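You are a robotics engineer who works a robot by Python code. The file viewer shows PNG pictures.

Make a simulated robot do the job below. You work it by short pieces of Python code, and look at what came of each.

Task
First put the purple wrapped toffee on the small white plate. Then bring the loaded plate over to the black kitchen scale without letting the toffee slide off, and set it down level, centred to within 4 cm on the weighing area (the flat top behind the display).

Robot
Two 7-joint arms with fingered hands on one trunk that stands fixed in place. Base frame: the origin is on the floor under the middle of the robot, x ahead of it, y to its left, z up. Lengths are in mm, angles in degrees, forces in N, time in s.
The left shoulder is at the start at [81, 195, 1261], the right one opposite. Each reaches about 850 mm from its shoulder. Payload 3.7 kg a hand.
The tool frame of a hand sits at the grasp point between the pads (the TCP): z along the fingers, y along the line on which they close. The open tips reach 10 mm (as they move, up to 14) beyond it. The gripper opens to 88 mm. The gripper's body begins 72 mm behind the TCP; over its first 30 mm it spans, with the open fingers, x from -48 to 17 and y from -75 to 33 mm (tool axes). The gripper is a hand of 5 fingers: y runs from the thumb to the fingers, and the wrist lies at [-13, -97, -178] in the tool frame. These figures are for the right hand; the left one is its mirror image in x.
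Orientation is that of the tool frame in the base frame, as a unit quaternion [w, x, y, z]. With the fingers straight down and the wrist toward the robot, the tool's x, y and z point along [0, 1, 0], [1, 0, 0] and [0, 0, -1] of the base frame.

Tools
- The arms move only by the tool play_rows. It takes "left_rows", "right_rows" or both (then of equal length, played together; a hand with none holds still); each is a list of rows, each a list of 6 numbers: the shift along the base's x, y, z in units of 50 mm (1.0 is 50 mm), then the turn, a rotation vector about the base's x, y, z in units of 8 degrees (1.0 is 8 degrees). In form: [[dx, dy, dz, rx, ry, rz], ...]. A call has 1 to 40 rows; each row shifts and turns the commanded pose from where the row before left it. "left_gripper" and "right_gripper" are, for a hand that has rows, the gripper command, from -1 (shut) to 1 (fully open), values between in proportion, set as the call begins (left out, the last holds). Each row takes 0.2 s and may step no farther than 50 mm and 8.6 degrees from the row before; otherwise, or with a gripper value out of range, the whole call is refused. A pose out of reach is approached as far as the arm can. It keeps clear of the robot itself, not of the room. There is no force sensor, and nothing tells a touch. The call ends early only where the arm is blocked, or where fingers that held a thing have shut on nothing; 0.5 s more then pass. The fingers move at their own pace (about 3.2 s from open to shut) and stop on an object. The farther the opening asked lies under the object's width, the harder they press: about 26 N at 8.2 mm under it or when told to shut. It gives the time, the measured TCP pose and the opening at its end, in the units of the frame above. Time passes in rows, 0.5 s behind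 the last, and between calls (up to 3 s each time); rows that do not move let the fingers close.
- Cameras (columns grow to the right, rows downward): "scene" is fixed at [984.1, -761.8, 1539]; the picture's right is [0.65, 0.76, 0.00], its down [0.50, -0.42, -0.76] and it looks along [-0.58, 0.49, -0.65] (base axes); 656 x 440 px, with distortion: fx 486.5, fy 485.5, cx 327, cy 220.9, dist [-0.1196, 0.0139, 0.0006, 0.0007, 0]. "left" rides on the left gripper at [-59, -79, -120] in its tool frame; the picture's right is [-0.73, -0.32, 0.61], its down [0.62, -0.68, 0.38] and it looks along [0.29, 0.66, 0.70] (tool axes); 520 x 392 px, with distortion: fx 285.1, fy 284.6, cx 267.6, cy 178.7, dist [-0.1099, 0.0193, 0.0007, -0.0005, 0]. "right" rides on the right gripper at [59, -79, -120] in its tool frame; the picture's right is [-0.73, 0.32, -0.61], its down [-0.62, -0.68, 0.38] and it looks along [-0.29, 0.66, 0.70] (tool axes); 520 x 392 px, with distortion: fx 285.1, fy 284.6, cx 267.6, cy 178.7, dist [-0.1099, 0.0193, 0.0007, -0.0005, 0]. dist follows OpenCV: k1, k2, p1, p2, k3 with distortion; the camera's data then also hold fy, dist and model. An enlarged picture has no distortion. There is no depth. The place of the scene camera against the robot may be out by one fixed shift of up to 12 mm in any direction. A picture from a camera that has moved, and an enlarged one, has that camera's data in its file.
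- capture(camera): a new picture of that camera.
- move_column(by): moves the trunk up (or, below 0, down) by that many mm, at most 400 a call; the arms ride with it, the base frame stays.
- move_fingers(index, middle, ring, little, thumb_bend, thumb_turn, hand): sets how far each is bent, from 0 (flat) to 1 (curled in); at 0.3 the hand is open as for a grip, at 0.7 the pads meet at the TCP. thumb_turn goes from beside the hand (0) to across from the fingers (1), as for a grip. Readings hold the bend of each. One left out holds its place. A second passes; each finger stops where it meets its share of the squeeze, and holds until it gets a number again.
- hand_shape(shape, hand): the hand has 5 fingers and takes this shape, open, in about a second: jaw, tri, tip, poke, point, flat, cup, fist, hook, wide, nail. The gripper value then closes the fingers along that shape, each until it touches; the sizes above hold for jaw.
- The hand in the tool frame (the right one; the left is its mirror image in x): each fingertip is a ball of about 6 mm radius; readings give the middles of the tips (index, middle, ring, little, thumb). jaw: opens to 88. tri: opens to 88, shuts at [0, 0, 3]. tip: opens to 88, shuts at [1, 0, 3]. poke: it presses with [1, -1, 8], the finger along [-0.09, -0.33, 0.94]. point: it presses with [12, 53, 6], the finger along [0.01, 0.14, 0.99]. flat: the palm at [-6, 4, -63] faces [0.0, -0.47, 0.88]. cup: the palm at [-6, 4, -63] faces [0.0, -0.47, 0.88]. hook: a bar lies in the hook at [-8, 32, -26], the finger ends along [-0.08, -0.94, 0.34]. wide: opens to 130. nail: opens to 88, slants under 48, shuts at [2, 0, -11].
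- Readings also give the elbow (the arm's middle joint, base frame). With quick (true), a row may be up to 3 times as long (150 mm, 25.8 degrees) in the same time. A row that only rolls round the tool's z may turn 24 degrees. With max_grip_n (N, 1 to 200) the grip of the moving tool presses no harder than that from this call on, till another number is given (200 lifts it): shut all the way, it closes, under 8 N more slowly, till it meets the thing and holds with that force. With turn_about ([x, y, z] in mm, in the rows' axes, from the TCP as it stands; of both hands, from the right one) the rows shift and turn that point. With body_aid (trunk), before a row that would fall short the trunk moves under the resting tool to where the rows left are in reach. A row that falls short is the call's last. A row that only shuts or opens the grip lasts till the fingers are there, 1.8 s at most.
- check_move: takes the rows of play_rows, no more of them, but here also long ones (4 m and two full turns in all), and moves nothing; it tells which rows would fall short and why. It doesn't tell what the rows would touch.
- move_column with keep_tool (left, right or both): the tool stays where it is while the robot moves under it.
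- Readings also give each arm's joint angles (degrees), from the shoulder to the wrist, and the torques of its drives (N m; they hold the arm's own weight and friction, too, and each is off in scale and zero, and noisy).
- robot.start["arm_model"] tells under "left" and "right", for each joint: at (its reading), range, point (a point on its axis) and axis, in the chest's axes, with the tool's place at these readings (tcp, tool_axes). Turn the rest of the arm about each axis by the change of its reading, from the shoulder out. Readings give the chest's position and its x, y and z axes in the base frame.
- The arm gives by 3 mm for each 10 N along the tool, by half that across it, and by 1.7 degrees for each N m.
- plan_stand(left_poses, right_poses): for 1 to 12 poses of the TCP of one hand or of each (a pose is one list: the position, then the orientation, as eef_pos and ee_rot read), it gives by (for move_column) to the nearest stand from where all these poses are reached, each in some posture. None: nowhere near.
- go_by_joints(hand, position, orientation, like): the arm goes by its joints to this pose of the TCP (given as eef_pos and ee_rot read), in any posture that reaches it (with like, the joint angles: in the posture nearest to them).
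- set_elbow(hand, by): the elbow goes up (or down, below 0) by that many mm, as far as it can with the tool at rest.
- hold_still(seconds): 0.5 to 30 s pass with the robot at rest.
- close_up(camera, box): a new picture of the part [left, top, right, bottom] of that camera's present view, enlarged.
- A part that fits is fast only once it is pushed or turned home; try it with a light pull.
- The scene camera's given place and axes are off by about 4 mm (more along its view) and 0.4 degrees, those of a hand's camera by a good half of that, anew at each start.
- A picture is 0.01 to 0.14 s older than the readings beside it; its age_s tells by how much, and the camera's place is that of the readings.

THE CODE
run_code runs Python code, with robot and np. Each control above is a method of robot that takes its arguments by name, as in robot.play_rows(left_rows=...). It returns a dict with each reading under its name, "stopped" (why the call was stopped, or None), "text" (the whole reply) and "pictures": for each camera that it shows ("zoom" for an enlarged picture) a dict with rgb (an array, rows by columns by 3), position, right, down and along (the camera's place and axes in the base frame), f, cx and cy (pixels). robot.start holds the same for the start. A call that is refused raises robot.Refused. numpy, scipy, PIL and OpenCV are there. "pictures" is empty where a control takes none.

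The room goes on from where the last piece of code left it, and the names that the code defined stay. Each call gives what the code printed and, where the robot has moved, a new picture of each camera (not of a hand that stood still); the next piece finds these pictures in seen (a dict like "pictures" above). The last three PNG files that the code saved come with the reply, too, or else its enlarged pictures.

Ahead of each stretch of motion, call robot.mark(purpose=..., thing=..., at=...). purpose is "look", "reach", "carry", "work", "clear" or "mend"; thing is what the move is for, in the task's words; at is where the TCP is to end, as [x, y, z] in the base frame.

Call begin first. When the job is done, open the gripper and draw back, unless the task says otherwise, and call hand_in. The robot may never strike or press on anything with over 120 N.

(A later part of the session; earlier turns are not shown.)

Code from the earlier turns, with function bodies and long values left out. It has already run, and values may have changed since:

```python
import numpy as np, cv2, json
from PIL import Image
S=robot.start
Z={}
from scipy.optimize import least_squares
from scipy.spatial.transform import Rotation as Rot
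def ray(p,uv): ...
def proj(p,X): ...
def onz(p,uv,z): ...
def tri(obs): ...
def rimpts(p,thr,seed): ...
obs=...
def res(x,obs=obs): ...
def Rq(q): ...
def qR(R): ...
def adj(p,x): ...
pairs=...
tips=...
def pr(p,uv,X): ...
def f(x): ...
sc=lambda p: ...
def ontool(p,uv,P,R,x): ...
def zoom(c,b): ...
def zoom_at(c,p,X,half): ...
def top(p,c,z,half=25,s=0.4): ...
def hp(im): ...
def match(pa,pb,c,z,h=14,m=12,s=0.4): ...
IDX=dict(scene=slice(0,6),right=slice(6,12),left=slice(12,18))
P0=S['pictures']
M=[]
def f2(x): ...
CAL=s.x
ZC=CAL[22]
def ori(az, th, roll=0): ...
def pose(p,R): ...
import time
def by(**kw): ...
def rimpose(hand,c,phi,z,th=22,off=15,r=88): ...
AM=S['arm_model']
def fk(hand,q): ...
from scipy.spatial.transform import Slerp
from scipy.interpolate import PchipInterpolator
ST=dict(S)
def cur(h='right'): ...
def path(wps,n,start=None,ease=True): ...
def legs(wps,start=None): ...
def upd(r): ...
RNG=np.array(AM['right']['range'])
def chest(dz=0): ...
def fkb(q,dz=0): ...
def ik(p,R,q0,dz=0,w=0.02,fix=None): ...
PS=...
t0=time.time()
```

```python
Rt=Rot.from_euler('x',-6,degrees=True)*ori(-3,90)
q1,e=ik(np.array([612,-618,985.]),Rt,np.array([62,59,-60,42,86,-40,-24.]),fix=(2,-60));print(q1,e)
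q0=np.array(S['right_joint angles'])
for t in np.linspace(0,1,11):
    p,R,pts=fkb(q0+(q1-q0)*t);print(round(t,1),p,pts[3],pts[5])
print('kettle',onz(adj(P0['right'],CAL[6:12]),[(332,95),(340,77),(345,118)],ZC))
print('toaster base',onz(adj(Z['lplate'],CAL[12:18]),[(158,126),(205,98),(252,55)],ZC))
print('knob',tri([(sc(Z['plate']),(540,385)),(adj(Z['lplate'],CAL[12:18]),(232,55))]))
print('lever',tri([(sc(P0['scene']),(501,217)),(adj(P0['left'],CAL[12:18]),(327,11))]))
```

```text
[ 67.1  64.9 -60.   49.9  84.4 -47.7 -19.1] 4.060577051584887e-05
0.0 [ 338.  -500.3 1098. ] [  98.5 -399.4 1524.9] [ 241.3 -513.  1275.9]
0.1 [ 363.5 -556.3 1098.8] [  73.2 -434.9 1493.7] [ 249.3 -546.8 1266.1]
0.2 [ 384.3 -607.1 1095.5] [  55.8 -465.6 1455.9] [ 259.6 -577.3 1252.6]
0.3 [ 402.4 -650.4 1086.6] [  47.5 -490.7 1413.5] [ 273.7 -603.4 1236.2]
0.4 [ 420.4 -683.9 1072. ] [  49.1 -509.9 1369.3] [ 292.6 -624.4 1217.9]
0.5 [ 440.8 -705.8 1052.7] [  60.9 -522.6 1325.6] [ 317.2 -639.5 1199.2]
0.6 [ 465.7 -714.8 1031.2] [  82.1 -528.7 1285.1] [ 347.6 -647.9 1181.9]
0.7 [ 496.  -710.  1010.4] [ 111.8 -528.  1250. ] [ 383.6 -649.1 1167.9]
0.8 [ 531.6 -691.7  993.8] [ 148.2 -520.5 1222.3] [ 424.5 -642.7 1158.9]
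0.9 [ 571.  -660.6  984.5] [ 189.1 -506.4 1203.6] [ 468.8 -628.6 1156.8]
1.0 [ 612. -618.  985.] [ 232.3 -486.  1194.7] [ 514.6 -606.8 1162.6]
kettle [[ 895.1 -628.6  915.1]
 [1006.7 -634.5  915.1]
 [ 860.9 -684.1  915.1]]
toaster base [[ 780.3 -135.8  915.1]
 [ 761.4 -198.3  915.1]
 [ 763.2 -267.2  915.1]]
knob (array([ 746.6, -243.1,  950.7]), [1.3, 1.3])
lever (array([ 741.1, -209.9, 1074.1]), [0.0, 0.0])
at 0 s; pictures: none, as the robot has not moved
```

```python
robot.mark(purpose='reach',thing='purple wrapped toffee',at=[615,-620,918])
upd(robot.hand_shape(shape='nail',hand='right'))
upd(robot.go_by_joints(hand='right',position=[614,-620,990],orientation=qR(Rt),like=[float(v) for v in q1]))
if ST['stopped'] is None:
    upd(robot.play_rows(right_rows=path([([615,-620,950],Rt)],9),right_gripper=-0.38))
```

```text
t 0.9 stopped None
  eef_pos [337.8, -499.7, 1097.7]
  ee_rot [-0.001, 0.707, 0.707, 0.0]
  gripper_width 88.0
  bend [0.31, 0.9, 0.92, 0.92, 0.33, 0.97]
  fingertips [[0.2, 48.7, 1.5], [-8.5, -3.6, -34.7], [-20.9, -6.9, -42.4], [-30.8, -7.1, -45.9], [-0.6, -50.2, 0.7]]
  joint angles [5.6, 146.7, -58.0, 123.6, 58.7, 19.3, 60.3]
  joint torques [5.05, 13.55, 2.19, -2.34, 0.08, 0.32, -0.1]
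  elbow [100.5, -400.0, 1523.8]
  chest [61.3, -0.4, 1262.9] left [473.3, -62.6, 1152.9]
t 4.1 stopped None
  eef_pos [614.7, -620.2, 989.9]
  ee_rot [0.038, 0.724, 0.687, -0.035]
  gripper_width 88.0
  bend [0.31, 0.93, 0.95, 0.96, 0.3, 0.97]
  fingertips [[0.2, 48.7, 1.5], [-7.6, -3.7, -39.3], [-21.6, -6.5, -46.1], [-30.9, -7.0, -51.6], [-0.6, -50.2, 0.7]]
  joint angles [66.1, 63.8, -55.6, 48.5, 82.4, -49.5, -20.5]
  joint torques [14.89, 9.52, 5.43, 1.59, 0.04, 0.55, -0.01]
  elbow [234.4, -480.9, 1190.1]
  chest [61.2, -0.4, 1262.9] left [473.2, -62.8, 1153.0]
t 6.3 stopped None
  eef_pos [614.4, -621.4, 950.3]
  ee_rot [0.038, 0.725, 0.687, -0.034]
  gripper_width 27.8
  bend [0.69, 0.93, 0.95, 0.96, 0.5, 1.0]
  fingertips [[2.4, 19.4, -11.0], [-8.1, -2.8, -40.0], [-20.7, -6.3, -46.7], [-30.2, -7.1, -51.6], [1.4, -20.3, -12.7]]
  joint angles [62.4, 61.2, -54.6, 44.4, 84.1, -45.5, -23.8]
  joint torques [14.9, 9.79, 5.09, 1.64, 0.04, 0.59, 0.05]
  elbow [244.1, -474.8, 1175.6]
  chest [61.4, -0.4, 1262.8] left [473.4, -62.8, 1152.9]
at 6 s; pictures: scene, right
```

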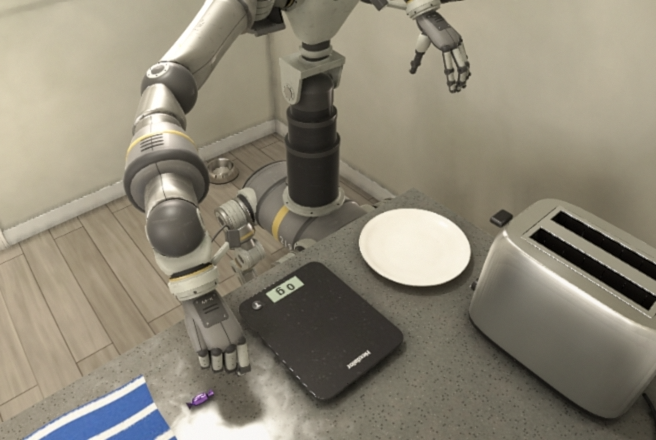

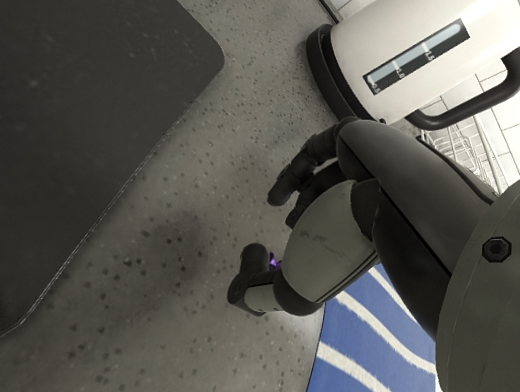

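```python
rc=lambda p:adj(p,CAL[6:12]); lc=lambda p:adj(p,CAL[12:18])
P1=dict(seen)
Z['toffee2']=zoom('scene',[172,377,232,421])
Z['hand2']=zoom('scene',[150,310,300,430])
Z['r2']=zoom('right',[200,150,360,330])
Z['plate2']=zoom('scene',[345,190,495,300])
o=[(sc(Z['plate2']),rimpts(Z['plate2'],135,(300,230)))]
print(least_squares(lambda x:res([x[0],x[1],CAL[20],x[2]],o),[600,-230,99]).x)
for n in['toffee2','hand2','r2']:Image.fromarray(Z[n]['rgb']).save(n+'.png')
```

```text
[ 608.1 -230.1   99.5]
at 6 s; pictures: toffee2.png, hand2.png, r2.png
```

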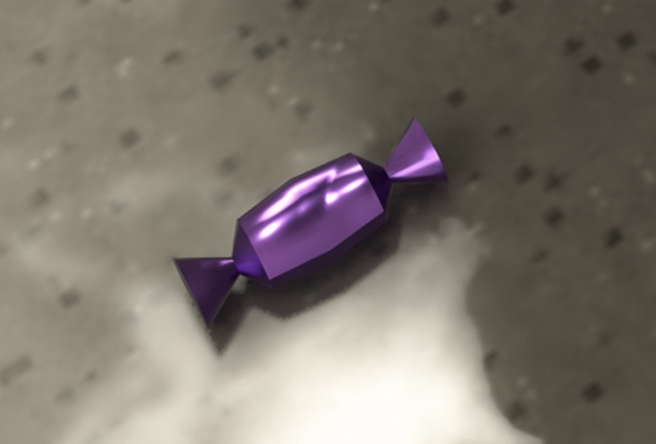

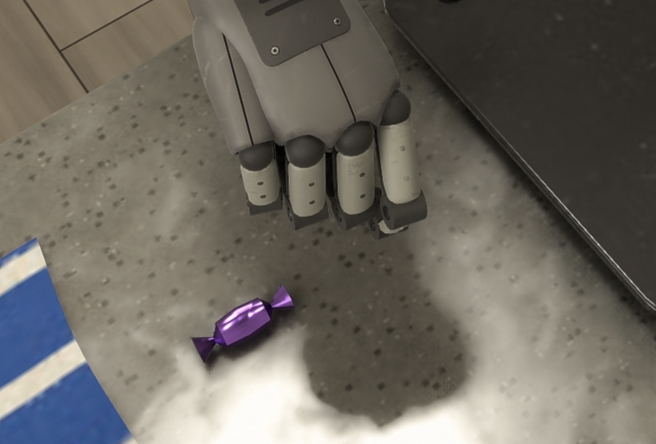

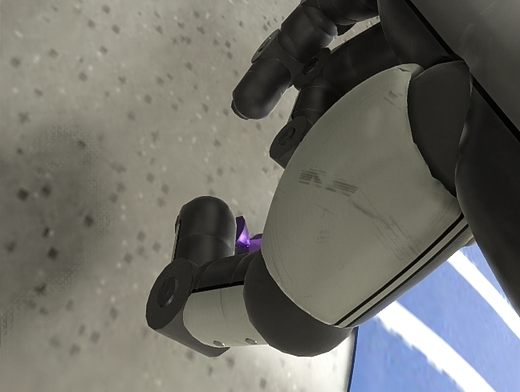

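```python
def adjc(p,x):
    A=np.c_[p['right'],p['down'],p['along']]
    return adj(p,np.r_[A@x[:3],A@x[3:6]])
C=CAL.copy()
for cam in IDX:
    p=P0[cam];A=np.c_[p['right'],p['down'],p['along']];x=CAL[IDX[cam]];C[IDX[cam]]=np.r_[A.T@x[:3],A.T@x[3:]]
def cc(cam,p,x=None): return adjc(p,(C if x is None else x)[IDX[cam]])
for c in [(640,-590),(680,-590),(720,-595),(780,-560),(800,-590),(620,-600),(650,-620),(790,-520)]:
    zs={}
    for cam in ['scene','right']:
        pa=cc(cam,P1[cam]);u=proj(pa,[*c,915])[0];h,w=pa['rgb'].shape[:2]
        if 12<u[0]<w-12 and 12<u[1]<h-12: zs[cam]=zoom_at(cam,pa,[*c,915],36 if cam=='scene' else 60)
    if len(zs)<2:continue
    mx,d,ua,ub=match(cc('scene',zs['scene']),cc('right',zs['right']),c,915)
    print(c,round(mx,2),d)
    if mx>0.5:M.append(('scene',zs['scene'],ua,'right',zs['right'],ub))
def f3(x):
    o=[]
    s_=lambda n:cc('scene',Z[n],x); r_=lambda n:cc('right',Z[n],x); l_=lambda n:cc('left',Z[n],x)
    for u,v in pairs:
        X,_=tri([(s_('scale'),u),(r_('rscale'),v)]);o+=list(pr(s_('scale'),u,X))
    for n,X,uv in tips:o+=list(pr(s_(n),uv,X)/1.5)
    ob=[(s_('plate'),obs[0][1]),(r_('rplate'),obs[1][1]),(l_('lplate'),obs[2][1])]
    o+=list(res(x[18:22],ob)*0.25)
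    for a_,pa,ua,b_,pb,ub in M:
        o+=list((onz(cc(a_,pa,x),ua,x[22])-onz(cc(b_,pb,x),ub,x[22]))[0,:2]*1.5)
    o+=list(x[:3]/7)+list(x[3:6]/0.4)+list(x[6:9]/2)+list(x[9:12]/0.25)+list(x[12:15]/2)+list(x[15:18]/0.25)
    return np.array(o)
s=least_squares(f3,C);C=s.x;ZC=C[22]
with np.printoptions(precision=2):print(C,s.cost,np.sqrt(np.diag(np.linalg.inv(s.jac.T@s.jac)))[18:])
T=onz(cc('scene',Z['toffee2']),[(236,265),(388,177),(192,293),(431,150)],ZC+5);print(T,T.mean(0))
print('fan in hand cam',proj(cc('right',Z['r2']),T))
for lean in [6,12,16,20,25]:
    Rt=Rot.from_euler('x',-lean,degrees=True)*ori(-3,90)
    g=T.mean(0)+[0,0,2]-Rt.apply([2,0,-12])
    print(lean,g,ik(g,Rt,np.array(ST['right_joint angles'])),robot.check_move(right_rows=legs([(g+[0,0,25],Rt),(g,Rt),(g+[0,0,60],Rt),([608,-230,990],ori(0,90)),([608,-230,918],ori(0,90))]))['text'])
```

```text
(640, -590) 0.7 [ 1.6 -0.8]
(680, -590) 0.55 [ 1.6 -0.4]
(720, -595) 0.66 [ 1.6 -0.8]
(620, -600) 0.29 [0.4 0.4]
(650, -620) 0.82 [ 1.6 -0.4]
(790, -520) 0.97 [ 1.2 -0.8]
[   7.94    3.03    0.53   -0.18   -0.18    0.03    0.93    1.92   -0.38   -0.16   -0.      0.27   -2.2     0.67    0.1     0.17   -0.23    0.13  608.47
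 -230.    934.6    99.69  914.46] 9.817991386311757 [1.06 1.22 1.23 0.29 1.28]
[[ 618.9 -687.8  919.5]
 [ 621.  -664.   919.5]
 [ 618.7 -694.7  919.5]
 [ 621.4 -656.9  919.5]] [ 620.  -675.9  919.5]
fan in hand cam [[293.  283.8]
 [247.8 243.3]
 [305.7 294. ]
 [233.4 231.5]]
6 [ 619.9 -679.1  909.7] (array([ 69.3,  48.6, -53.3,  10.7,  96.6, -41. , -53.6]), np.float64(19.37671833806545)) right hand would fall short: row 1, 2, 3 (row 1: the arm is stretched; short by 24.0 mm and 0.0 degrees; another posture of the arm reaches the last pose; with body_aid the robot looks for a place from which the rows are in reach)
right fingertips at the last pose, as now bent (base frame): [[628.0, -227.0, 929.0], [605.0, -236.0, 958.0], [602.0, -249.0, 965.0], [601.0, -258.0, 970.0], [588.0, -228.0, 930.0]]
12 [ 619.9 -680.3  910.1] (array([ 69.7,  47.8, -55.2,  10.7,  93.6, -38.2, -53.2]), np.float64(11.143642682245675)) right hand would fall short: row 1, 2, 3 (row 1: the arm is stretched; short by 12.0 mm and 1.0 degrees; another posture of the arm reaches the last pose; with body_aid the robot looks for a place from which the rows are in reach)
right fingertips at the last pose, as now bent (base frame): [[628.0, -227.0, 929.0], [605.0, -236.0, 958.0], [602.0, -249.0, 965.0], [601.0, -258.0, 970.0], [588.0, -228.0, 930.0]]
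16 [ 619.9 -681.1  910.5] (array([ 69.6,  47.1, -53.4,  10.7,  88.4, -36.5, -52.6]), np.float64(5.799598019344013)) right hand would fall short: row 2 (row 2: the arm is stretched; short by 22.0 mm and 0.0 degrees; another posture of the arm reaches the last pose; with body_aid the robot looks for a place from which the rows are in reach)
right fingertips at the last pose, as now bent (base frame): [[628.0, -227.0, 929.0], [605.0, -236.0, 958.0], [602.0, -249.0, 965.0], [601.0, -258.0, 970.0], [588.0, -228.0, 930.0]]
20 [ 619.9 -681.8  910.9] (array([ 69.5,  46.4, -52.2,  10.7,  83.6, -34.7, -51.6]), np.float64(0.6063522175507235)) every row is in reach
right fingertips at the last pose, as now bent (base frame): [[628.0, -227.0, 929.0], [605.0, -236.0, 958.0], [602.0, -249.0, 965.0], [601.0, -258.0, 970.0], [588.0, -228.0, 930.0]]
25 [ 619.9 -682.7  911.4] (array([ 64.4,  53. , -59.7,  27.6,  74.3, -31. , -32.1]), np.float64(0.0001345257022543171)) every row is in reach
right fingertips at the last pose, as now bent (base frame): [[628.0, -227.0, 929.0], [605.0, -236.0, 958.0], [602.0, -249.0, 965.0], [601.0, -258.0, 970.0], [588.0, -228.0, 930.0]]
at 6 s; pictures: scene, 090_zoom.png, 091_zoom.png, 092_zoom.png
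```

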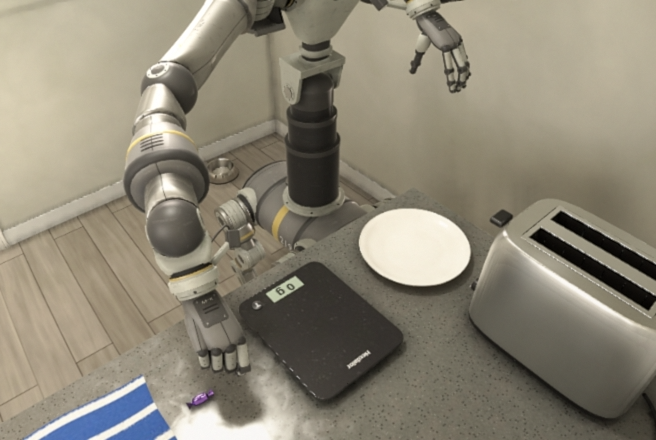

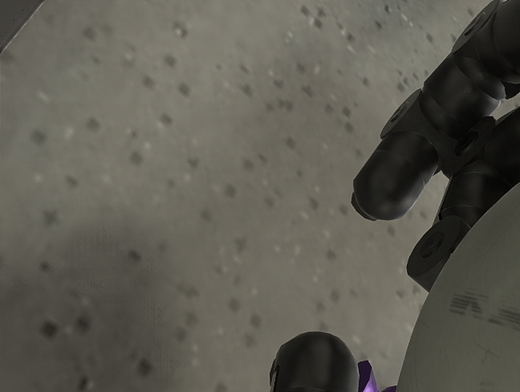

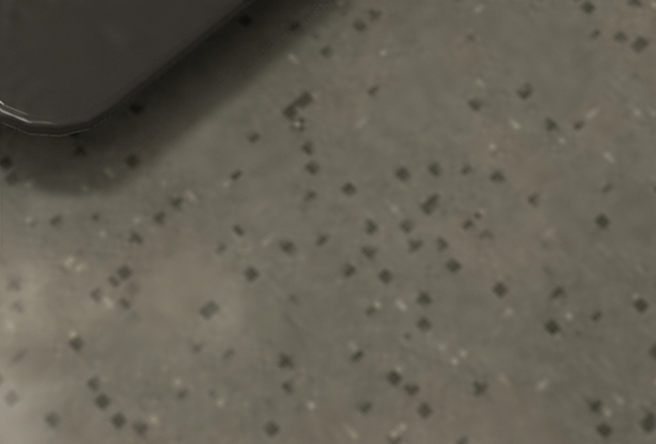

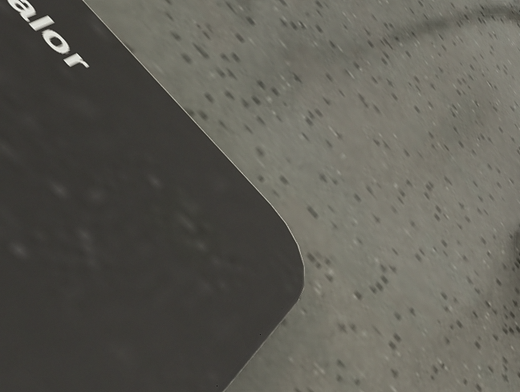

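```python
def pinchR(lean,az=-4.5): return Rot.from_euler('z',az,degrees=True)*Rot.from_euler('x',-lean,degrees=True)*ori(0,87.5)
Rt=pinchR(24);PM=np.array([1.9,-0.4,-11.8])
G=np.array([620,-675.9,ZC+6.3])-Rt.apply(PM);print(G,ik(G,Rt,np.array(ST['right_joint angles'])))
print(robot.check_move(right_rows=legs([(G+[0,0,14],Rt),(G-[0,0,2],Rt),(G+[0,0,60],Rt),([608,-230,985],pinchR(15)),([608,-230,916],pinchR(15))]))['text'])
robot.mark(purpose='reach',thing='purple wrapped toffee',at=[float(v) for v in G])
upd(robot.play_rows(right_rows=path([(G+[0,0,30],Rt),(G+[0,0,12],Rt)],9)))
Z['a']=zoom('right',[190,140,340,330]);Z['b']=zoom('scene',[160,350,260,430])
p,R=cur();print(p+R.apply(np.array(ST['right_fingertips'])[[0,4]]))
```

```text
[ 620.4 -682.5  910.8] (array([ 64. ,  53.2, -59.2,  27.7,  75. , -30.5, -31.6]), np.float64(0.0001302890304246891))
every row is in reach
right fingertips at the last pose, as now bent (base frame): [[628.0, -225.0, 927.0], [603.0, -226.0, 957.0], [599.0, -236.0, 967.0], [598.0, -243.0, 974.0], [588.0, -223.0, 927.0]]
t 8.3 stopped None
  eef_pos [620.7, -680.5, 921.7]
  ee_rot [0.157, 0.714, 0.668, -0.14]
  gripper_width 28.2
  bend [0.69, 0.93, 0.95, 0.96, 0.5, 1.0]
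  fingertips [[1.6, 20.5, -11.2], [-8.1, -2.8, -40.0], [-20.8, -5.8, -45.8], [-31.4, -6.9, -51.7], [1.4, -20.3, -12.7]]
  joint angles [63.4, 55.3, -58.0, 32.3, 70.9, -32.3, -27.4]
  joint torques [15.5, 9.07, 3.99, 1.57, -0.02, 0.77, -0.06]
  elbow [269.0, -453.4, 1160.2]
  chest [61.3, -0.4, 1262.8] left [473.3, -62.8, 1153.0]
[[ 641.2 -675.6  932. ]
 [ 600.4 -672.8  931.9]]
at 8 s; pictures: scene, right, 101_zoom.png, 102_zoom.png
```

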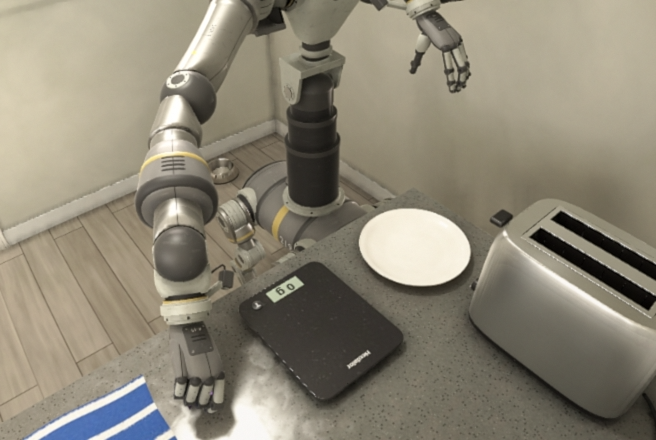

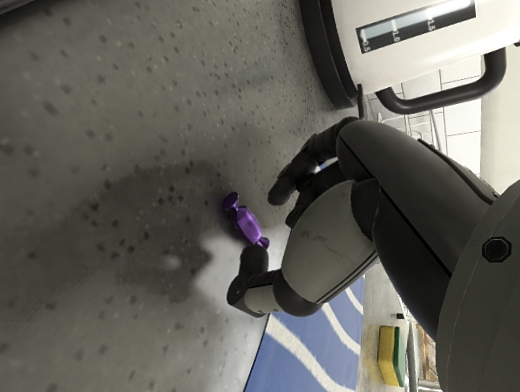

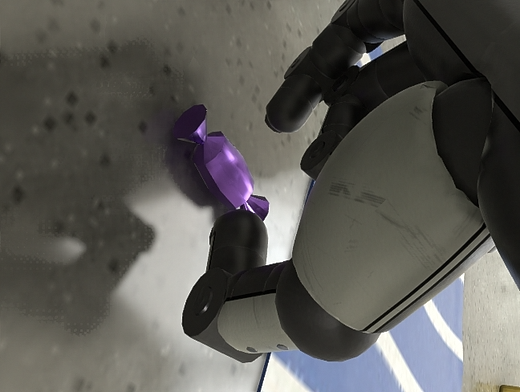

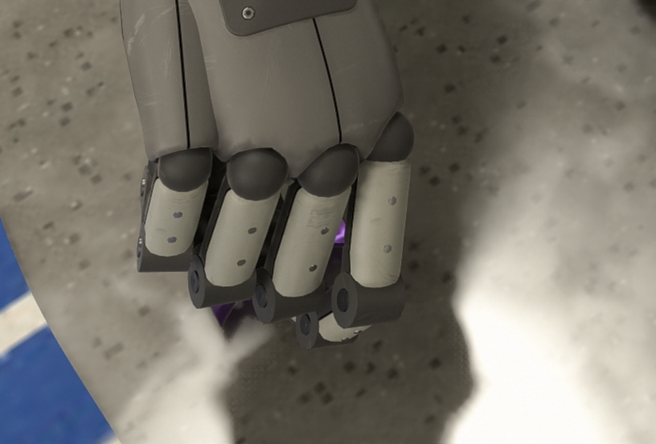

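```python
print(proj(cc('right',Z['a']),T))
print(tri([(cc('right',Z['a']),(201,140)),(cc('scene',Z['toffee2']),(388,177))]),tri([(cc('right',Z['a']),(249,201)),(cc('scene',Z['toffee2']),(236,265))]))
print(proj(cc('right',Z['a']),p+R.apply(np.array(ST['right_fingertips'])[[0,4]])))
print(proj(cc('scene',Z['b']),T))
```

```text
[[246.3 196.3]
 [206.8 137.2]
 [257.1 210.7]
 [193.3 118.7]]
(array([ 620.2, -663.8,  918.1]), [0.0, 0.0]) (array([ 618.5, -688.3,  919.8]), [0.7, 0.7])
[[287.2 103.3]
 [240.2 227.4]]
[[236.7 292.5]
 [321.2 243.6]
 [212.2 308.1]
 [345.1 228.6]]
at 8 s; pictures: none, as the robot has not moved
```

```python
G=np.array([619.6,-675.8,ZC+5.6])-Rt.apply(PM)
upd(robot.play_rows(right_rows=path([(G,Rt)],4)))
ZR=[0.0]*6
upd(robot.play_rows(right_rows=[ZR],right_gripper=-1,max_grip_n=5))
Z['a']=zoom('right',[190,140,340,330])
```

```text
t 9.4 stopped None
  eef_pos [619.6, -683.1, 913.4]
  ee_rot [0.157, 0.714, 0.668, -0.139]
  gripper_width 28.3
  bend [0.69, 0.93, 0.95, 0.96, 0.5, 1.0]
  fingertips [[1.6, 20.5, -11.2], [-8.1, -2.8, -40.0], [-20.8, -5.8, -45.8], [-31.4, -6.9, -51.7], [1.4, -20.3, -12.7]]
  joint angles [63.4, 52.9, -56.7, 27.5, 73.3, -31.0, -32.2]
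  joint torques [15.59, 8.73, 3.19, 0.95, -0.06, 0.49, -0.1]
  elbow [275.6, -441.8, 1159.1]
  chest [61.0, -0.0, 1262.9] left [473.0, -62.5, 1153.2]
t 11.1 stopped None
  eef_pos [619.5, -683.6, 913.3]
  ee_rot [0.158, 0.714, 0.667, -0.141]
  gripper_width 10.1
  bend [0.74, 0.96, 0.97, 0.98, 0.5, 1.0]
  fingertips [[2.9, 9.0, -10.0], [-7.8, -2.5, -44.1], [-21.3, -5.9, -48.5], [-29.9, -6.8, -52.9], [1.5, -12.9, -12.0]]
  joint angles [63.4, 53.0, -56.7, 27.5, 73.3, -31.0, -32.3]
  joint torques [14.77, 8.47, 2.89, 1.5, 0.02, 0.16, 0.08]
  elbow [275.2, -444.1, 1157.9]
  chest [61.2, -0.2, 1262.8] left [473.2, -62.6, 1153.1]
at 11 s; pictures: scene, right, 106_zoom.png
```

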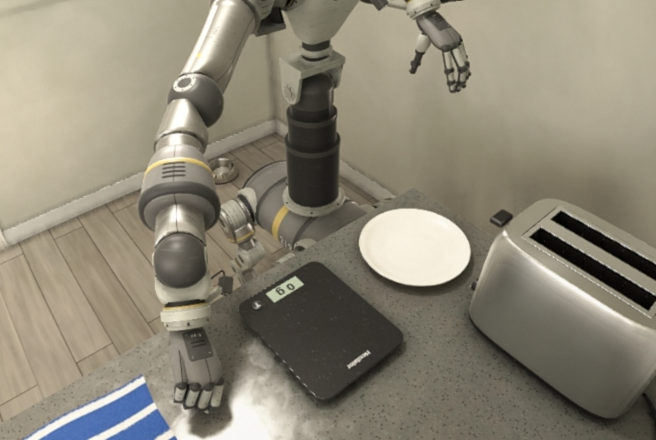

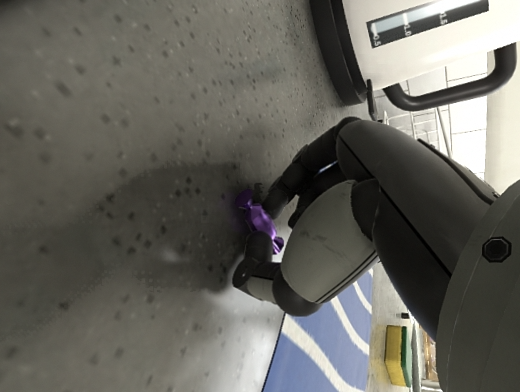

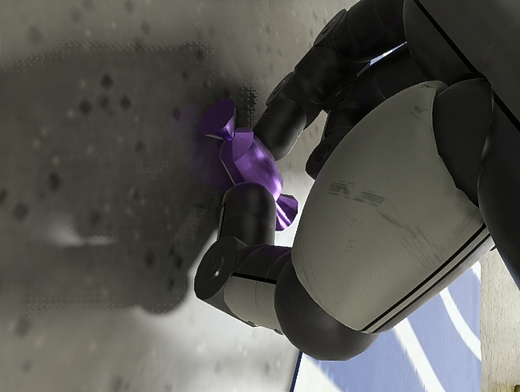

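```python
robot.mark(purpose='carry',thing='purple wrapped toffee',at=[608,-234,919])
upd(robot.play_rows(right_rows=[[0,0,d/50,0,0,0] for d in (5,8,8,10,12,12)]))
Z['a']=zoom('right',[190,140,340,330])
```

```text
t 12.8 stopped None
  eef_pos [619.3, -682.2, 966.2]
  ee_rot [0.158, 0.714, 0.667, -0.141]
  gripper_width 8.1
  bend [0.74, 0.97, 0.99, 1.0, 0.5, 1.0]
  fingertips [[2.4, 9.0, -10.0], [-7.7, -3.1, -45.8], [-20.9, -4.6, -52.3], [-30.3, -6.1, -56.2], [1.5, -12.9, -12.0]]
  joint angles [67.0, 60.3, -61.5, 40.2, 69.1, -36.7, -21.7]
  joint torques [14.81, 8.04, 5.06, 1.1, 0.03, 0.56, -0.06]
  elbow [253.1, -471.9, 1184.1]
  chest [61.3, -0.4, 1262.8] left [473.3, -62.8, 1153.0]
at 13 s; pictures: scene, right, 109_zoom.png
```

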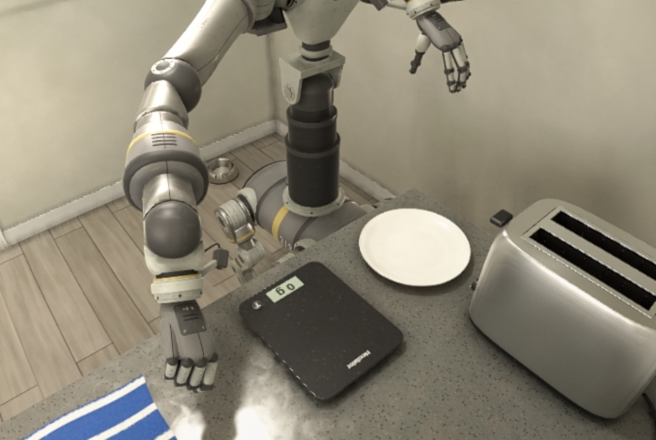

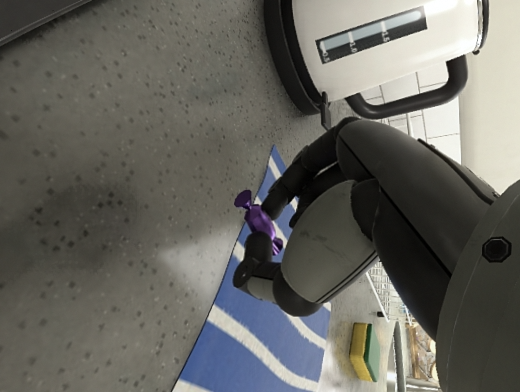

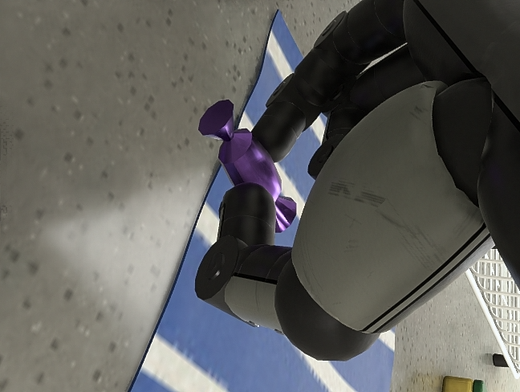

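```python
Rp_=pinchR(20,0);Gp=np.array([608.5,-230,0])-Rp_.apply(PM);Gp[2]=927
rows=path([([614,-480,978],pinchR(22,-2)),([609,-290,968],Rp_),(Gp+[0,-6,18],Rp_),(Gp,Rp_)],15)
print(np.abs(np.array(rows)).max(0),robot.check_move(right_rows=rows)['text'])
upd(robot.play_rows(right_rows=rows))
Z['a']=zoom('right',[150,120,340,330]);Z['b']=zoom('scene',[345,190,495,300]);Z['c']=zoom('left',[350,30,520,230])
```

```text
[0.  0.8 0.3 0.1 0.  0.1] every row is in reach
right fingertips at the last pose, as now bent (base frame): [[618.0, -231.0, 936.0], [605.0, -228.0, 971.0], [602.0, -239.0, 983.0], [601.0, -247.0, 990.0], [596.0, -231.0, 937.0]]
t 16.2 stopped None
  eef_pos [608.5, -237.7, 927.0]
  ee_rot [0.136, 0.694, 0.699, -0.107]
  gripper_width 7.6
  bend [0.74, 0.97, 0.99, 1.0, 0.5, 1.0]
  fingertips [[3.4, 8.1, -9.7], [-7.7, -3.1, -45.8], [-20.9, -4.6, -52.3], [-30.3, -6.1, -56.2], [2.4, -12.9, -10.7]]
  joint angles [59.6, 45.4, -69.5, 100.8, 22.0, -77.4, 49.8]
  joint torques [16.06, 3.76, 6.48, 2.64, -0.54, 0.27, 0.04]
  elbow [294.7, -413.4, 1118.7]
  chest [61.5, -0.4, 1262.6] left [473.3, -62.7, 1153.1]
at 16 s; pictures: scene, right, 113_zoom.png, 114_zoom.png, 115_zoom.png
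```

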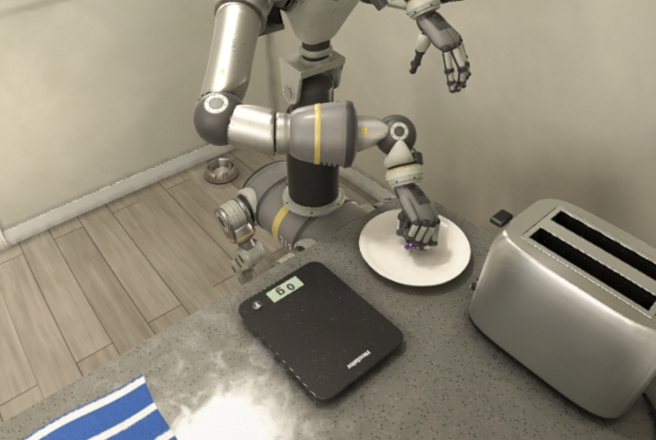

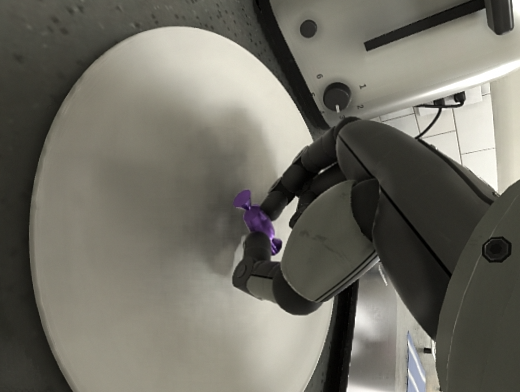

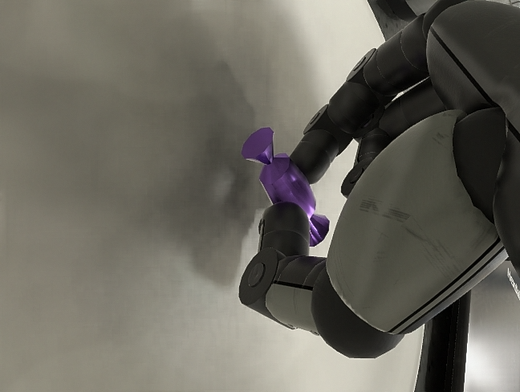

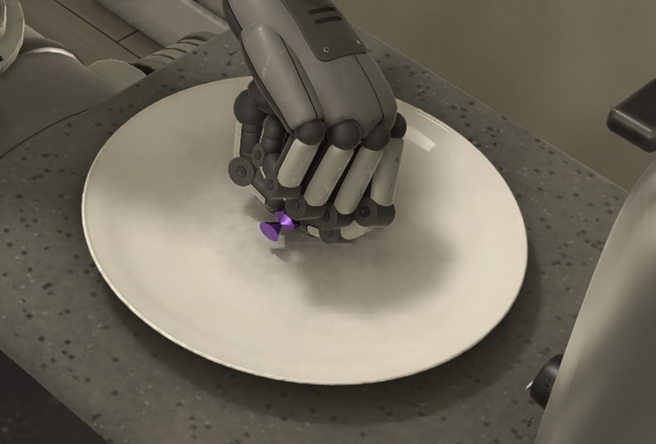

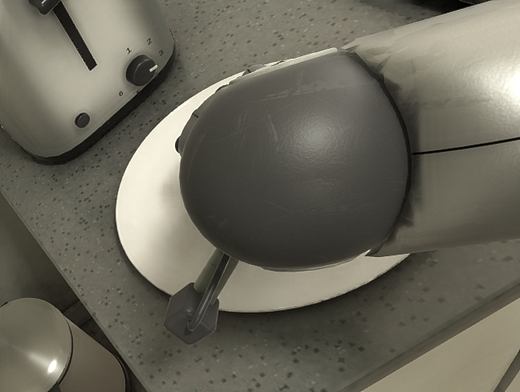

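```python
P2=dict(seen)
# rim in the close hand view: snap projected circle to the strongest edge
def edgepts(cam,p,c,n=(0,0,1),r=99.7,angs=np.arange(0,360,3),w=5,thr=25):
    n=np.array(n,float);n/=np.linalg.norm(n);e1=np.cross([0,1,0],n);e1/=np.linalg.norm(e1);e2=np.cross(n,e1)
    g=cv2.GaussianBlur(cv2.cvtColor(p['rgb'],cv2.COLOR_RGB2GRAY).astype(np.float32),(0,0),0.8);h,wd=g.shape;q=cc(cam,p);out=[]
    for a in np.radians(angs):
        X=[np.array(c)+r*(np.cos(b)*e1+np.sin(b)*e2) for b in(a,a+0.01)]
        dd=X[0]-q['position']
        if dd@q['along']<0.6*np.linalg.norm(dd):continue
        u,u2=proj(q,X);t=(u2-u)/np.linalg.norm(u2-u);nn=np.array([t[1],-t[0]])
        if nn@(u-proj(q,np.array(c)+0.9*(X[0]-c))[0])<0:nn=-nn
        ss=np.arange(-w,w+.01,0.25);uv=(u+ss[:,None]*nn).astype(np.float32)
        if uv.min()<2 or uv[:,0].max()>wd-3 or uv[:,1].max()>h-3:continue
        v=cv2.remap(g,uv[None,:,0],uv[None,:,1],cv2.INTER_LINEAR)[0];d=v[:-8]-v[8:];i=d.argmax()
        if d[i]>thr and 0<i<len(d)-1:out.append(uv[i+4])
    return np.array(out)
E2=edgepts('right',P2['right'],C[18:21],w=10)
rr=np.linalg.norm(onz(cc('right',P2['right']),E2,C[20])[:,:2]-C[18:20],axis=1);print(len(E2),rr)
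upd(robot.play_rows(right_rows=[[0,0,-d/50,0,0,0] for d in (3,3,2)]))
robot.mark(purpose='clear',thing='purple wrapped toffee',at=[608,-238,950])
upd(robot.play_rows(right_rows=[ZR],right_gripper=-0.36))
Z['a']=zoom('right',[150,120,340,330])
Rh=ori(0,90)
robot.mark(purpose='reach',thing='small white plate (far rim)',at=[676,-228,933])
p,R=cur()
upd(robot.play_rows(right_rows=path([(p+[1,0,24],pinchR(18,0)),([668,-228,962],Rh)],8)))
Z['b']=zoom('scene',[345,190,495,300])
```

```text
70 [100.2 100.2 100.1 100.1  99.7 100.5 100.1 100.1 100.  100.   99.7  99.7  99.7 100.   99.7  99.7  99.7  99.9  99.9  99.5  99.9  99.8  99.8  99.7  99.8  99.9
  99.9 100.  100.1 100.2 100.2 100.2 100.3 100.3 100.3 100.3 100.4 100.4 100.4 100.4 100.3 100.3 100.3 100.1 100.2 100.1 100.1 100.  100.   99.8  99.8  99.7
  98.4  98.9  99.1  99.4  99.4  99.7  99.3  99.7 100.1  99.7 100.6 100.6 101.1 112.7  91.9 100.2  99.7 100.7]
t 17.1 stopped None
  eef_pos [609.0, -237.1, 919.5]
  ee_rot [0.136, 0.694, 0.699, -0.106]
  gripper_width 7.6
  bend [0.74, 0.97, 0.99, 1.0, 0.5, 1.0]
  fingertips [[3.4, 8.1, -9.7], [-7.7, -3.1, -45.8], [-20.9, -4.6, -52.3], [-30.3, -6.1, -56.2], [2.4, -12.9, -10.7]]
  joint angles [58.9, 45.1, -69.7, 100.1, 21.3, -76.6, 50.1]
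  joint torques [16.29, 3.22, 6.49, 2.02, -0.51, 0.19, -0.01]
  elbow [289.2, -412.1, 1114.7]
  chest [61.5, -0.4, 1262.6] left [473.3, -62.8, 1152.9]
t 18.8 stopped None
  eef_pos [609.1, -237.1, 919.7]
  ee_rot [0.136, 0.694, 0.699, -0.106]
  gripper_width 27.3
  bend [0.68, 0.93, 0.96, 0.97, 0.5, 1.0]
  fingertips [[1.1, 20.8, -10.1], [-7.5, -2.7, -40.0], [-21.5, -5.3, -47.8], [-31.0, -7.7, -53.1], [0.9, -21.3, -11.5]]
  joint angles [58.9, 45.1, -69.7, 100.1, 21.3, -76.6, 50.1]
  joint torques [16.62, 3.96, 6.28, 2.66, -0.5, 0.15, -0.01]
  elbow [289.2, -412.1, 1114.7]
  chest [61.5, -0.4, 1262.6] left [473.3, -62.8, 1153.0]
t 21.0 stopped None
  eef_pos [668.4, -228.4, 962.2]
  ee_rot [0.0, 0.708, 0.707, 0.001]
  gripper_width 27.3
  bend [0.68, 0.93, 0.95, 0.96, 0.5, 1.0]
  fingertips [[1.1, 20.8, -10.1], [-7.5, -2.7, -40.0], [-21.6, -6.2, -46.6], [-29.7, -6.7, -52.0], [0.9, -21.3, -11.5]]
  joint angles [63.6, 43.1, -61.4, 86.6, 42.9, -64.4, 41.8]
  joint torques [18.88, 3.41, 6.69, 2.22, -0.27, 0.33, -0.04]
  elbow [309.7, -401.1, 1132.7]
  chest [61.3, -0.4, 1262.9] left [473.3, -62.7, 1152.9]
at 21 s; pictures: scene, right, 119_zoom.png, 121_zoom.png
```

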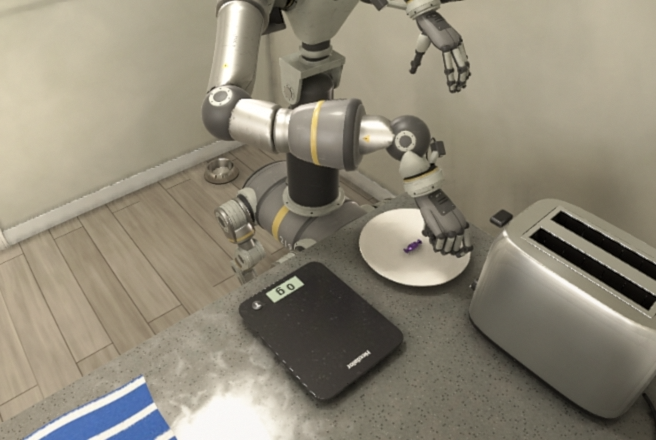

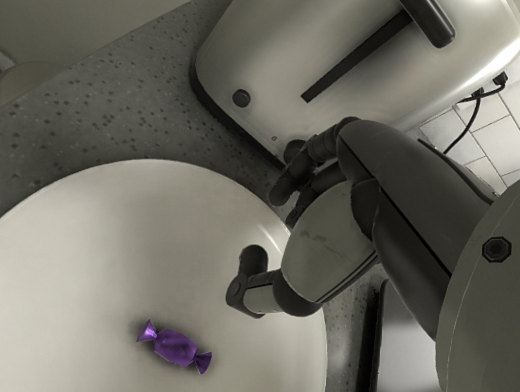

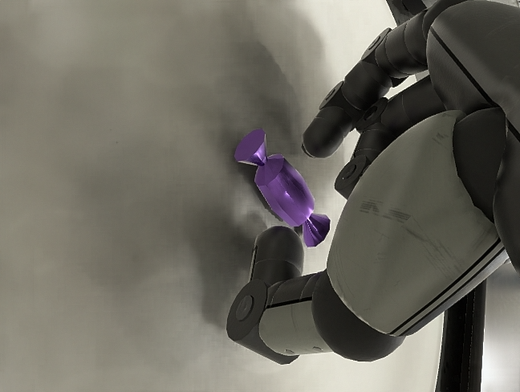

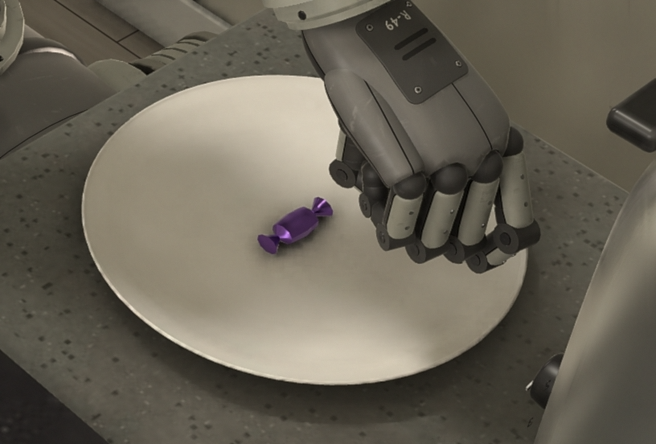

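```python
P3=dict(seen)
print('toffee on plate',tri([(cc('scene',Z['b']),(296,225)),(cc('right',P3['right']),(175,346)),(cc('right',Z['a']),(285,189))]))
print('edge L',onz(cc('left',Z['lplate']),[(280,360),(519,216)],ZC))
print('edge R',onz(cc('right',Z['rplate']),[(0,122),(340,390)],ZC),onz(cc('right',Z['rscale']),[(0,210),(235,390)],ZC))
print('edge S',onz(cc('scene',Z['plate']),[(0,158),(140,77),(272,0)],ZC),onz(cc('scene',Z['hand2']),[(0,152),(190,38)],ZC))
print('scale',onz(cc('scene',Z['scale']),[(112,132),(290,33),(325,33),(545,222),(545,255),(352,408),(312,408),(104,180)],933.3))
upd(robot.move_fingers(index=0.36,middle=0.36,ring=0.36,little=0.36,hand='right'))
p,R=cur();print(p+R.apply(np.array(ST['right_fingertips'])))
```

```text
toffee on plate (array([ 604.7, -228.5,  925.2]), [0.4, 0.7, 1.1])
edge L [[ 473.6  -82.6  914.5]
 [ 474.5 -268.9  914.5]]
edge R [[ 473.  -212.   914.5]
 [ 472.  -372.5  914.5]] [[ 472.9 -366.6  914.5]
 [ 474.9 -516.7  914.5]]
edge S [[ 474.  -293.   914.5]
 [ 473.8 -198.2  914.5]
 [ 473.1  -99.4  914.5]] [[ 479.4 -716.6  914.5]
 [ 477.2 -625.7  914.5]]
scale [[ 515.4 -534.8  933.3]
 [ 519.9 -403.3  933.3]
 [ 534.4 -386.2  933.3]
 [ 726.1 -386.4  933.3]
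 [ 741.  -402.3  933.3]
 [ 740.6 -540.1  933.3]
 [ 727.9 -555.1  933.3]
 [ 542.6 -557.6  933.3]]
t 22.3 stopped None
  eef_pos [668.3, -228.4, 962.1]
  ee_rot [0.0, 0.708, 0.707, 0.001]
  gripper_width 22.6
  bend [0.7, 0.89, 0.91, 0.91, 0.5, 1.0]
  fingertips [[5.1, 16.1, -6.2], [-7.6, -0.6, -33.9], [-22.9, -5.8, -41.0], [-32.5, -7.9, -45.9], [0.9, -21.3, -11.5]]
  joint angles [63.6, 43.1, -61.4, 86.6, 42.9, -64.4, 41.8]
  joint torques [18.42, 3.67, 6.88, 2.44, -0.27, 0.43, -0.07]
  elbow [309.7, -401.1, 1132.7]
  chest [61.3, -0.4, 1262.9] left [473.3, -62.8, 1152.9]
[[ 684.4 -223.3  968.3]
 [ 667.6 -236.   996. ]
 [ 662.4 -251.3 1003.1]
 [ 660.3 -261.  1007.9]
 [ 647.  -227.5  973.6]]
at 22 s; pictures: scene, right
```

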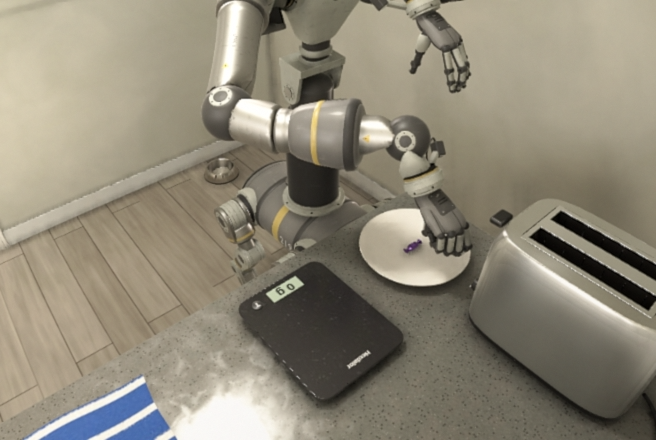

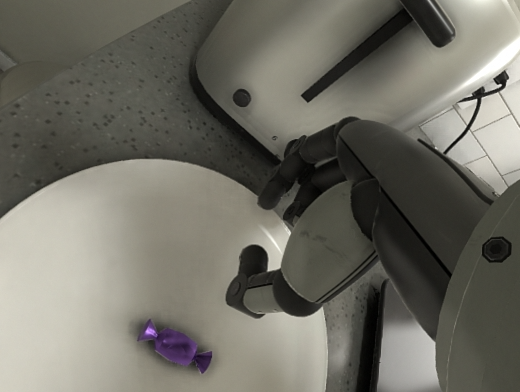

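```python
print(ST['text'])
upd(robot.play_rows(right_rows=[[1.5/50,0,-1/50,0,0,0]]*4,max_grip_n=200))
p,R=cur();print(p+R.apply(np.array(ST['right_fingertips'])))
```

```text
time_s: 22.3
left_eef_pos: [473.3, -62.8, 1152.9]
left_ee_rot: [0.0, 0.707, 0.707, -0.001]
left_gripper_width: 87.5
left_shape: jaw
left_bend: [0.3, 0.3, 0.3, 0.3, 0.3, 0.97]
left_fingertips: [[-5.3, 49.3, 2.8], [9.1, 49.8, 2.3], [23.0, 49.3, 0.2], [35.7, 48.0, -16.2], [-0.2, -50.5, 0.9]]
left_joint angles: [98.7, 14.8, -79.7, 115.7, 59.9, -104.0, 94.0]
left_joint torques: [14.89, -1.14, 7.67, -0.6, -0.51, -0.03, -0.04]
left_elbow: [412.5, 252.0, 1284.7]
right_eef_pos: [668.3, -228.4, 962.1]
right_ee_rot: [0.0, 0.708, 0.707, 0.001]
right_gripper_width: 22.6
right_shape: fingers
right_bend: [0.7, 0.89, 0.91, 0.91, 0.5, 1.0]
right_fingertips: [[5.1, 16.1, -6.2], [-7.6, -0.6, -33.9], [-22.9, -5.8, -41.0], [-32.5, -7.9, -45.9], [0.9, -21.3, -11.5]]
right_joint angles: [63.6, 43.1, -61.4, 86.6, 42.9, -64.4, 41.8]
right_joint torques: [18.42, 3.67, 6.88, 2.44, -0.27, 0.43, -0.07]
right_elbow: [309.7, -401.1, 1132.7]
trunk travel left (down, up): [-279.0, 137.0]
chest position: [61.3, -0.4, 1262.9]
chest axes: [[0.9946, 0.0, -0.1038], [0.0, 1.0, 0.0], [0.1038, 0.0, 0.9946]]
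t 23.6 stopped None
  eef_pos [674.6, -228.3, 955.7]
  ee_rot [0.0, 0.708, 0.707, 0.001]
  gripper_width 37.6
  bend [0.49, 0.59, 0.68, 0.75, 0.5, 1.0]
  fingertips [[5.3, 30.3, 2.3], [-8.6, 26.9, -8.3], [-23.2, 18.9, -14.1], [-32.2, 6.3, -24.1], [0.9, -21.3, -11.5]]
  joint angles [63.7, 42.0, -61.5, 84.4, 42.9, -63.5, 40.9]
  joint torques [17.84, 3.54, 6.56, 2.32, -0.32, 0.53, 0.04]
  elbow [312.4, -397.3, 1130.2]
  chest [61.4, -0.4, 1262.9] left [473.4, -62.8, 1152.9]
[[ 704.9 -223.   953.5]
 [ 701.5 -236.9  964. ]
 [ 693.4 -251.5  969.8]
 [ 680.8 -260.5  979.8]
 [ 653.3 -227.4  967.2]]
at 24 s; pictures: scene, right
```

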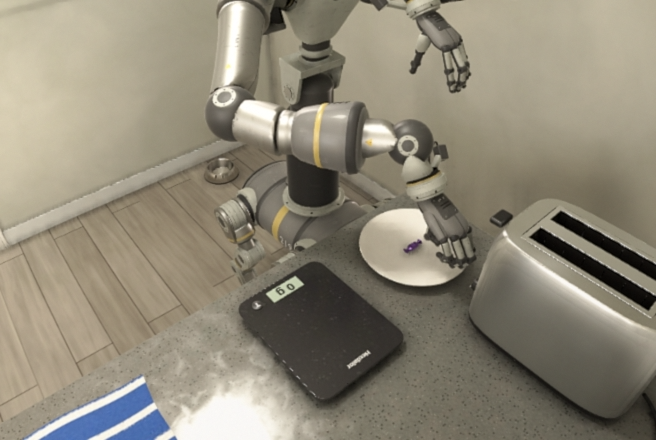

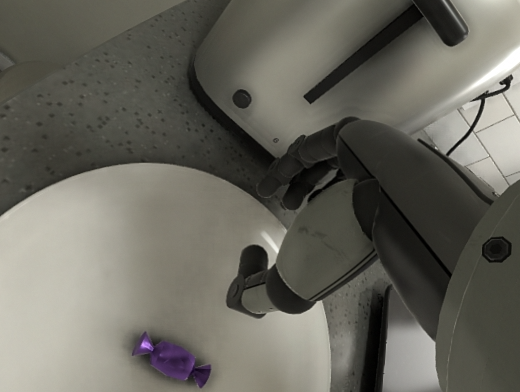

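```python
upd(robot.hold_still(seconds=1.0))
p,R=cur();print(p+R.apply(np.array(ST['right_fingertips'])))
# slope of the rim from the lamp's highlight
sp=cc('scene',P0['scene']);v=ray(sp,(232,428))[0];Xc=onz(sp,(232,428),ZC)[0];l=v*[1,1,-1];print('lamp dir',l*100)
X=onz(cc('scene',Z['plate']),(418,139),930)[0];v2=-ray(cc('scene',Z['plate']),(418,139))[0];rad=(X-C[18:21])[:2];print('r',np.linalg.norm(rad));rad/=np.linalg.norm(rad)
for sl in [10,15,20,25,30,35]:
    n=np.r_[-rad*np.sin(np.radians(sl)),np.cos(np.radians(sl))];print(sl,(2*(n@v2)*n-v2)*100)
pr_=cc('right',P3['right']);X=onz(pr_,(279,219),930)[0];v2=-ray(pr_,(279,219))[0];rad=(X-C[18:21])[:2];print('r',np.linalg.norm(rad));rad/=np.linalg.norm(rad)
for sl in [10,15,20,25,30,35]:
    n=np.r_[-rad*np.sin(np.radians(sl)),np.cos(np.radians(sl))];print(sl,(2*(n@v2)*n-v2)*100)
```

```text
t 24.6 stopped None
  eef_pos [674.5, -228.3, 955.7]
  ee_rot [0.0, 0.708, 0.707, 0.001]
  gripper_width 49.4
  bend [0.37, 0.41, 0.49, 0.66, 0.5, 1.0]
  fingertips [[4.8, 42.1, 2.9], [-8.8, 39.5, 1.2], [-23.2, 31.2, -4.2], [-32.0, 17.6, -14.9], [0.9, -21.3, -11.5]]
  joint angles [63.7, 42.0, -61.5, 84.5, 42.9, -63.5, 40.9]
  joint torques [18.7, 3.75, 6.66, 2.28, -0.27, 0.48, 0.0]
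  elbow [312.4, -397.3, 1130.2]
  chest [61.3, -0.4, 1262.9] left [473.3, -62.8, 1152.9]
[[ 716.6 -223.6  952.9]
 [ 714.  -237.2  954.5]
 [ 705.7 -251.6  959.9]
 [ 692.  -260.3  970.6]
 [ 653.2 -227.4  967.2]]
lamp dir [-44.1  13.3  88.8]
r 86.11160751391803
10 [-39.9  39.   83. ]
15 [-39.4  24.   88.7]
20 [-38.9   8.2  91.7]
25 [-38.4  -7.9  92. ]
30 [-37.9 -23.8  89.4]
35 [-37.4 -38.9  84.2]
r 101.93173382375038
10 [ 28.7 -33.5  89.8]
15 [ 13.  -29.5  94.6]
20 [ -3.2 -25.4  96.7]
25 [-19.5 -21.3  95.7]
30 [-35.4 -17.3  91.9]
35 [-50.4 -13.5  85.3]
at 25 s; pictures: scene, right
```

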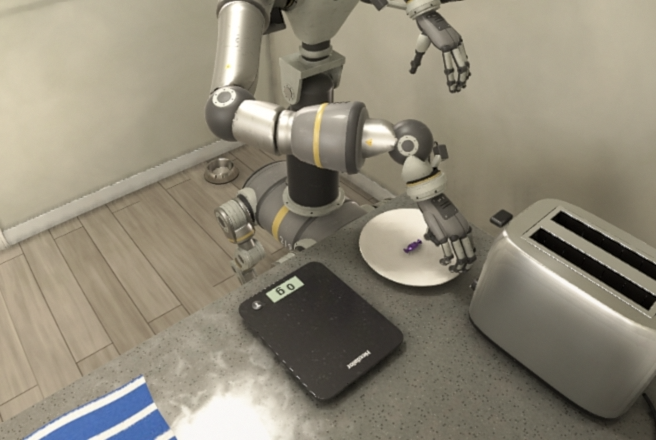

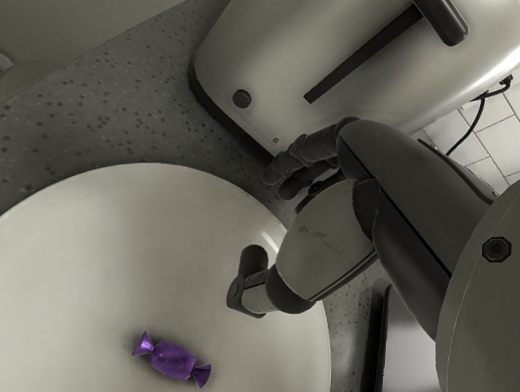

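```python
upd(robot.play_rows(right_rows=path([([676,-228,948],Rh),([676,-228,934],Rh)],6)))
p,R=cur();print(p+R.apply(np.array(ST['right_fingertips'])))
Z['a']=zoom('right',[190,120,340,300]);Z['b']=zoom('scene',[400,220,500,295])
```

```text
t 26.3 stopped None
  eef_pos [676.9, -227.3, 935.6]
  ee_rot [0.0, 0.708, 0.707, 0.001]
  gripper_width 50.5
  bend [0.36, 0.36, 0.36, 0.4, 0.5, 1.0]
  fingertips [[5.1, 43.5, 3.1], [-9.7, 43.0, 3.3], [-22.8, 43.1, -0.6], [-35.1, 40.1, -11.4], [0.9, -21.3, -11.5]]
  joint angles [62.0, 41.1, -61.8, 82.5, 41.5, -61.1, 40.9]
  joint torques [18.15, 3.47, 6.48, 2.75, -0.22, 0.42, -0.01]
  elbow [308.6, -394.0, 1122.1]
  chest [61.3, -0.4, 1262.9] left [473.3, -62.8, 1153.0]
[[ 720.4 -222.3  932.6]
 [ 719.9 -237.1  932.3]
 [ 720.  -250.2  936.2]
 [ 716.9 -262.5  947. ]
 [ 655.6 -226.4  947.1]]
at 26 s; pictures: scene, right, 130_zoom.png, 131_zoom.png
```

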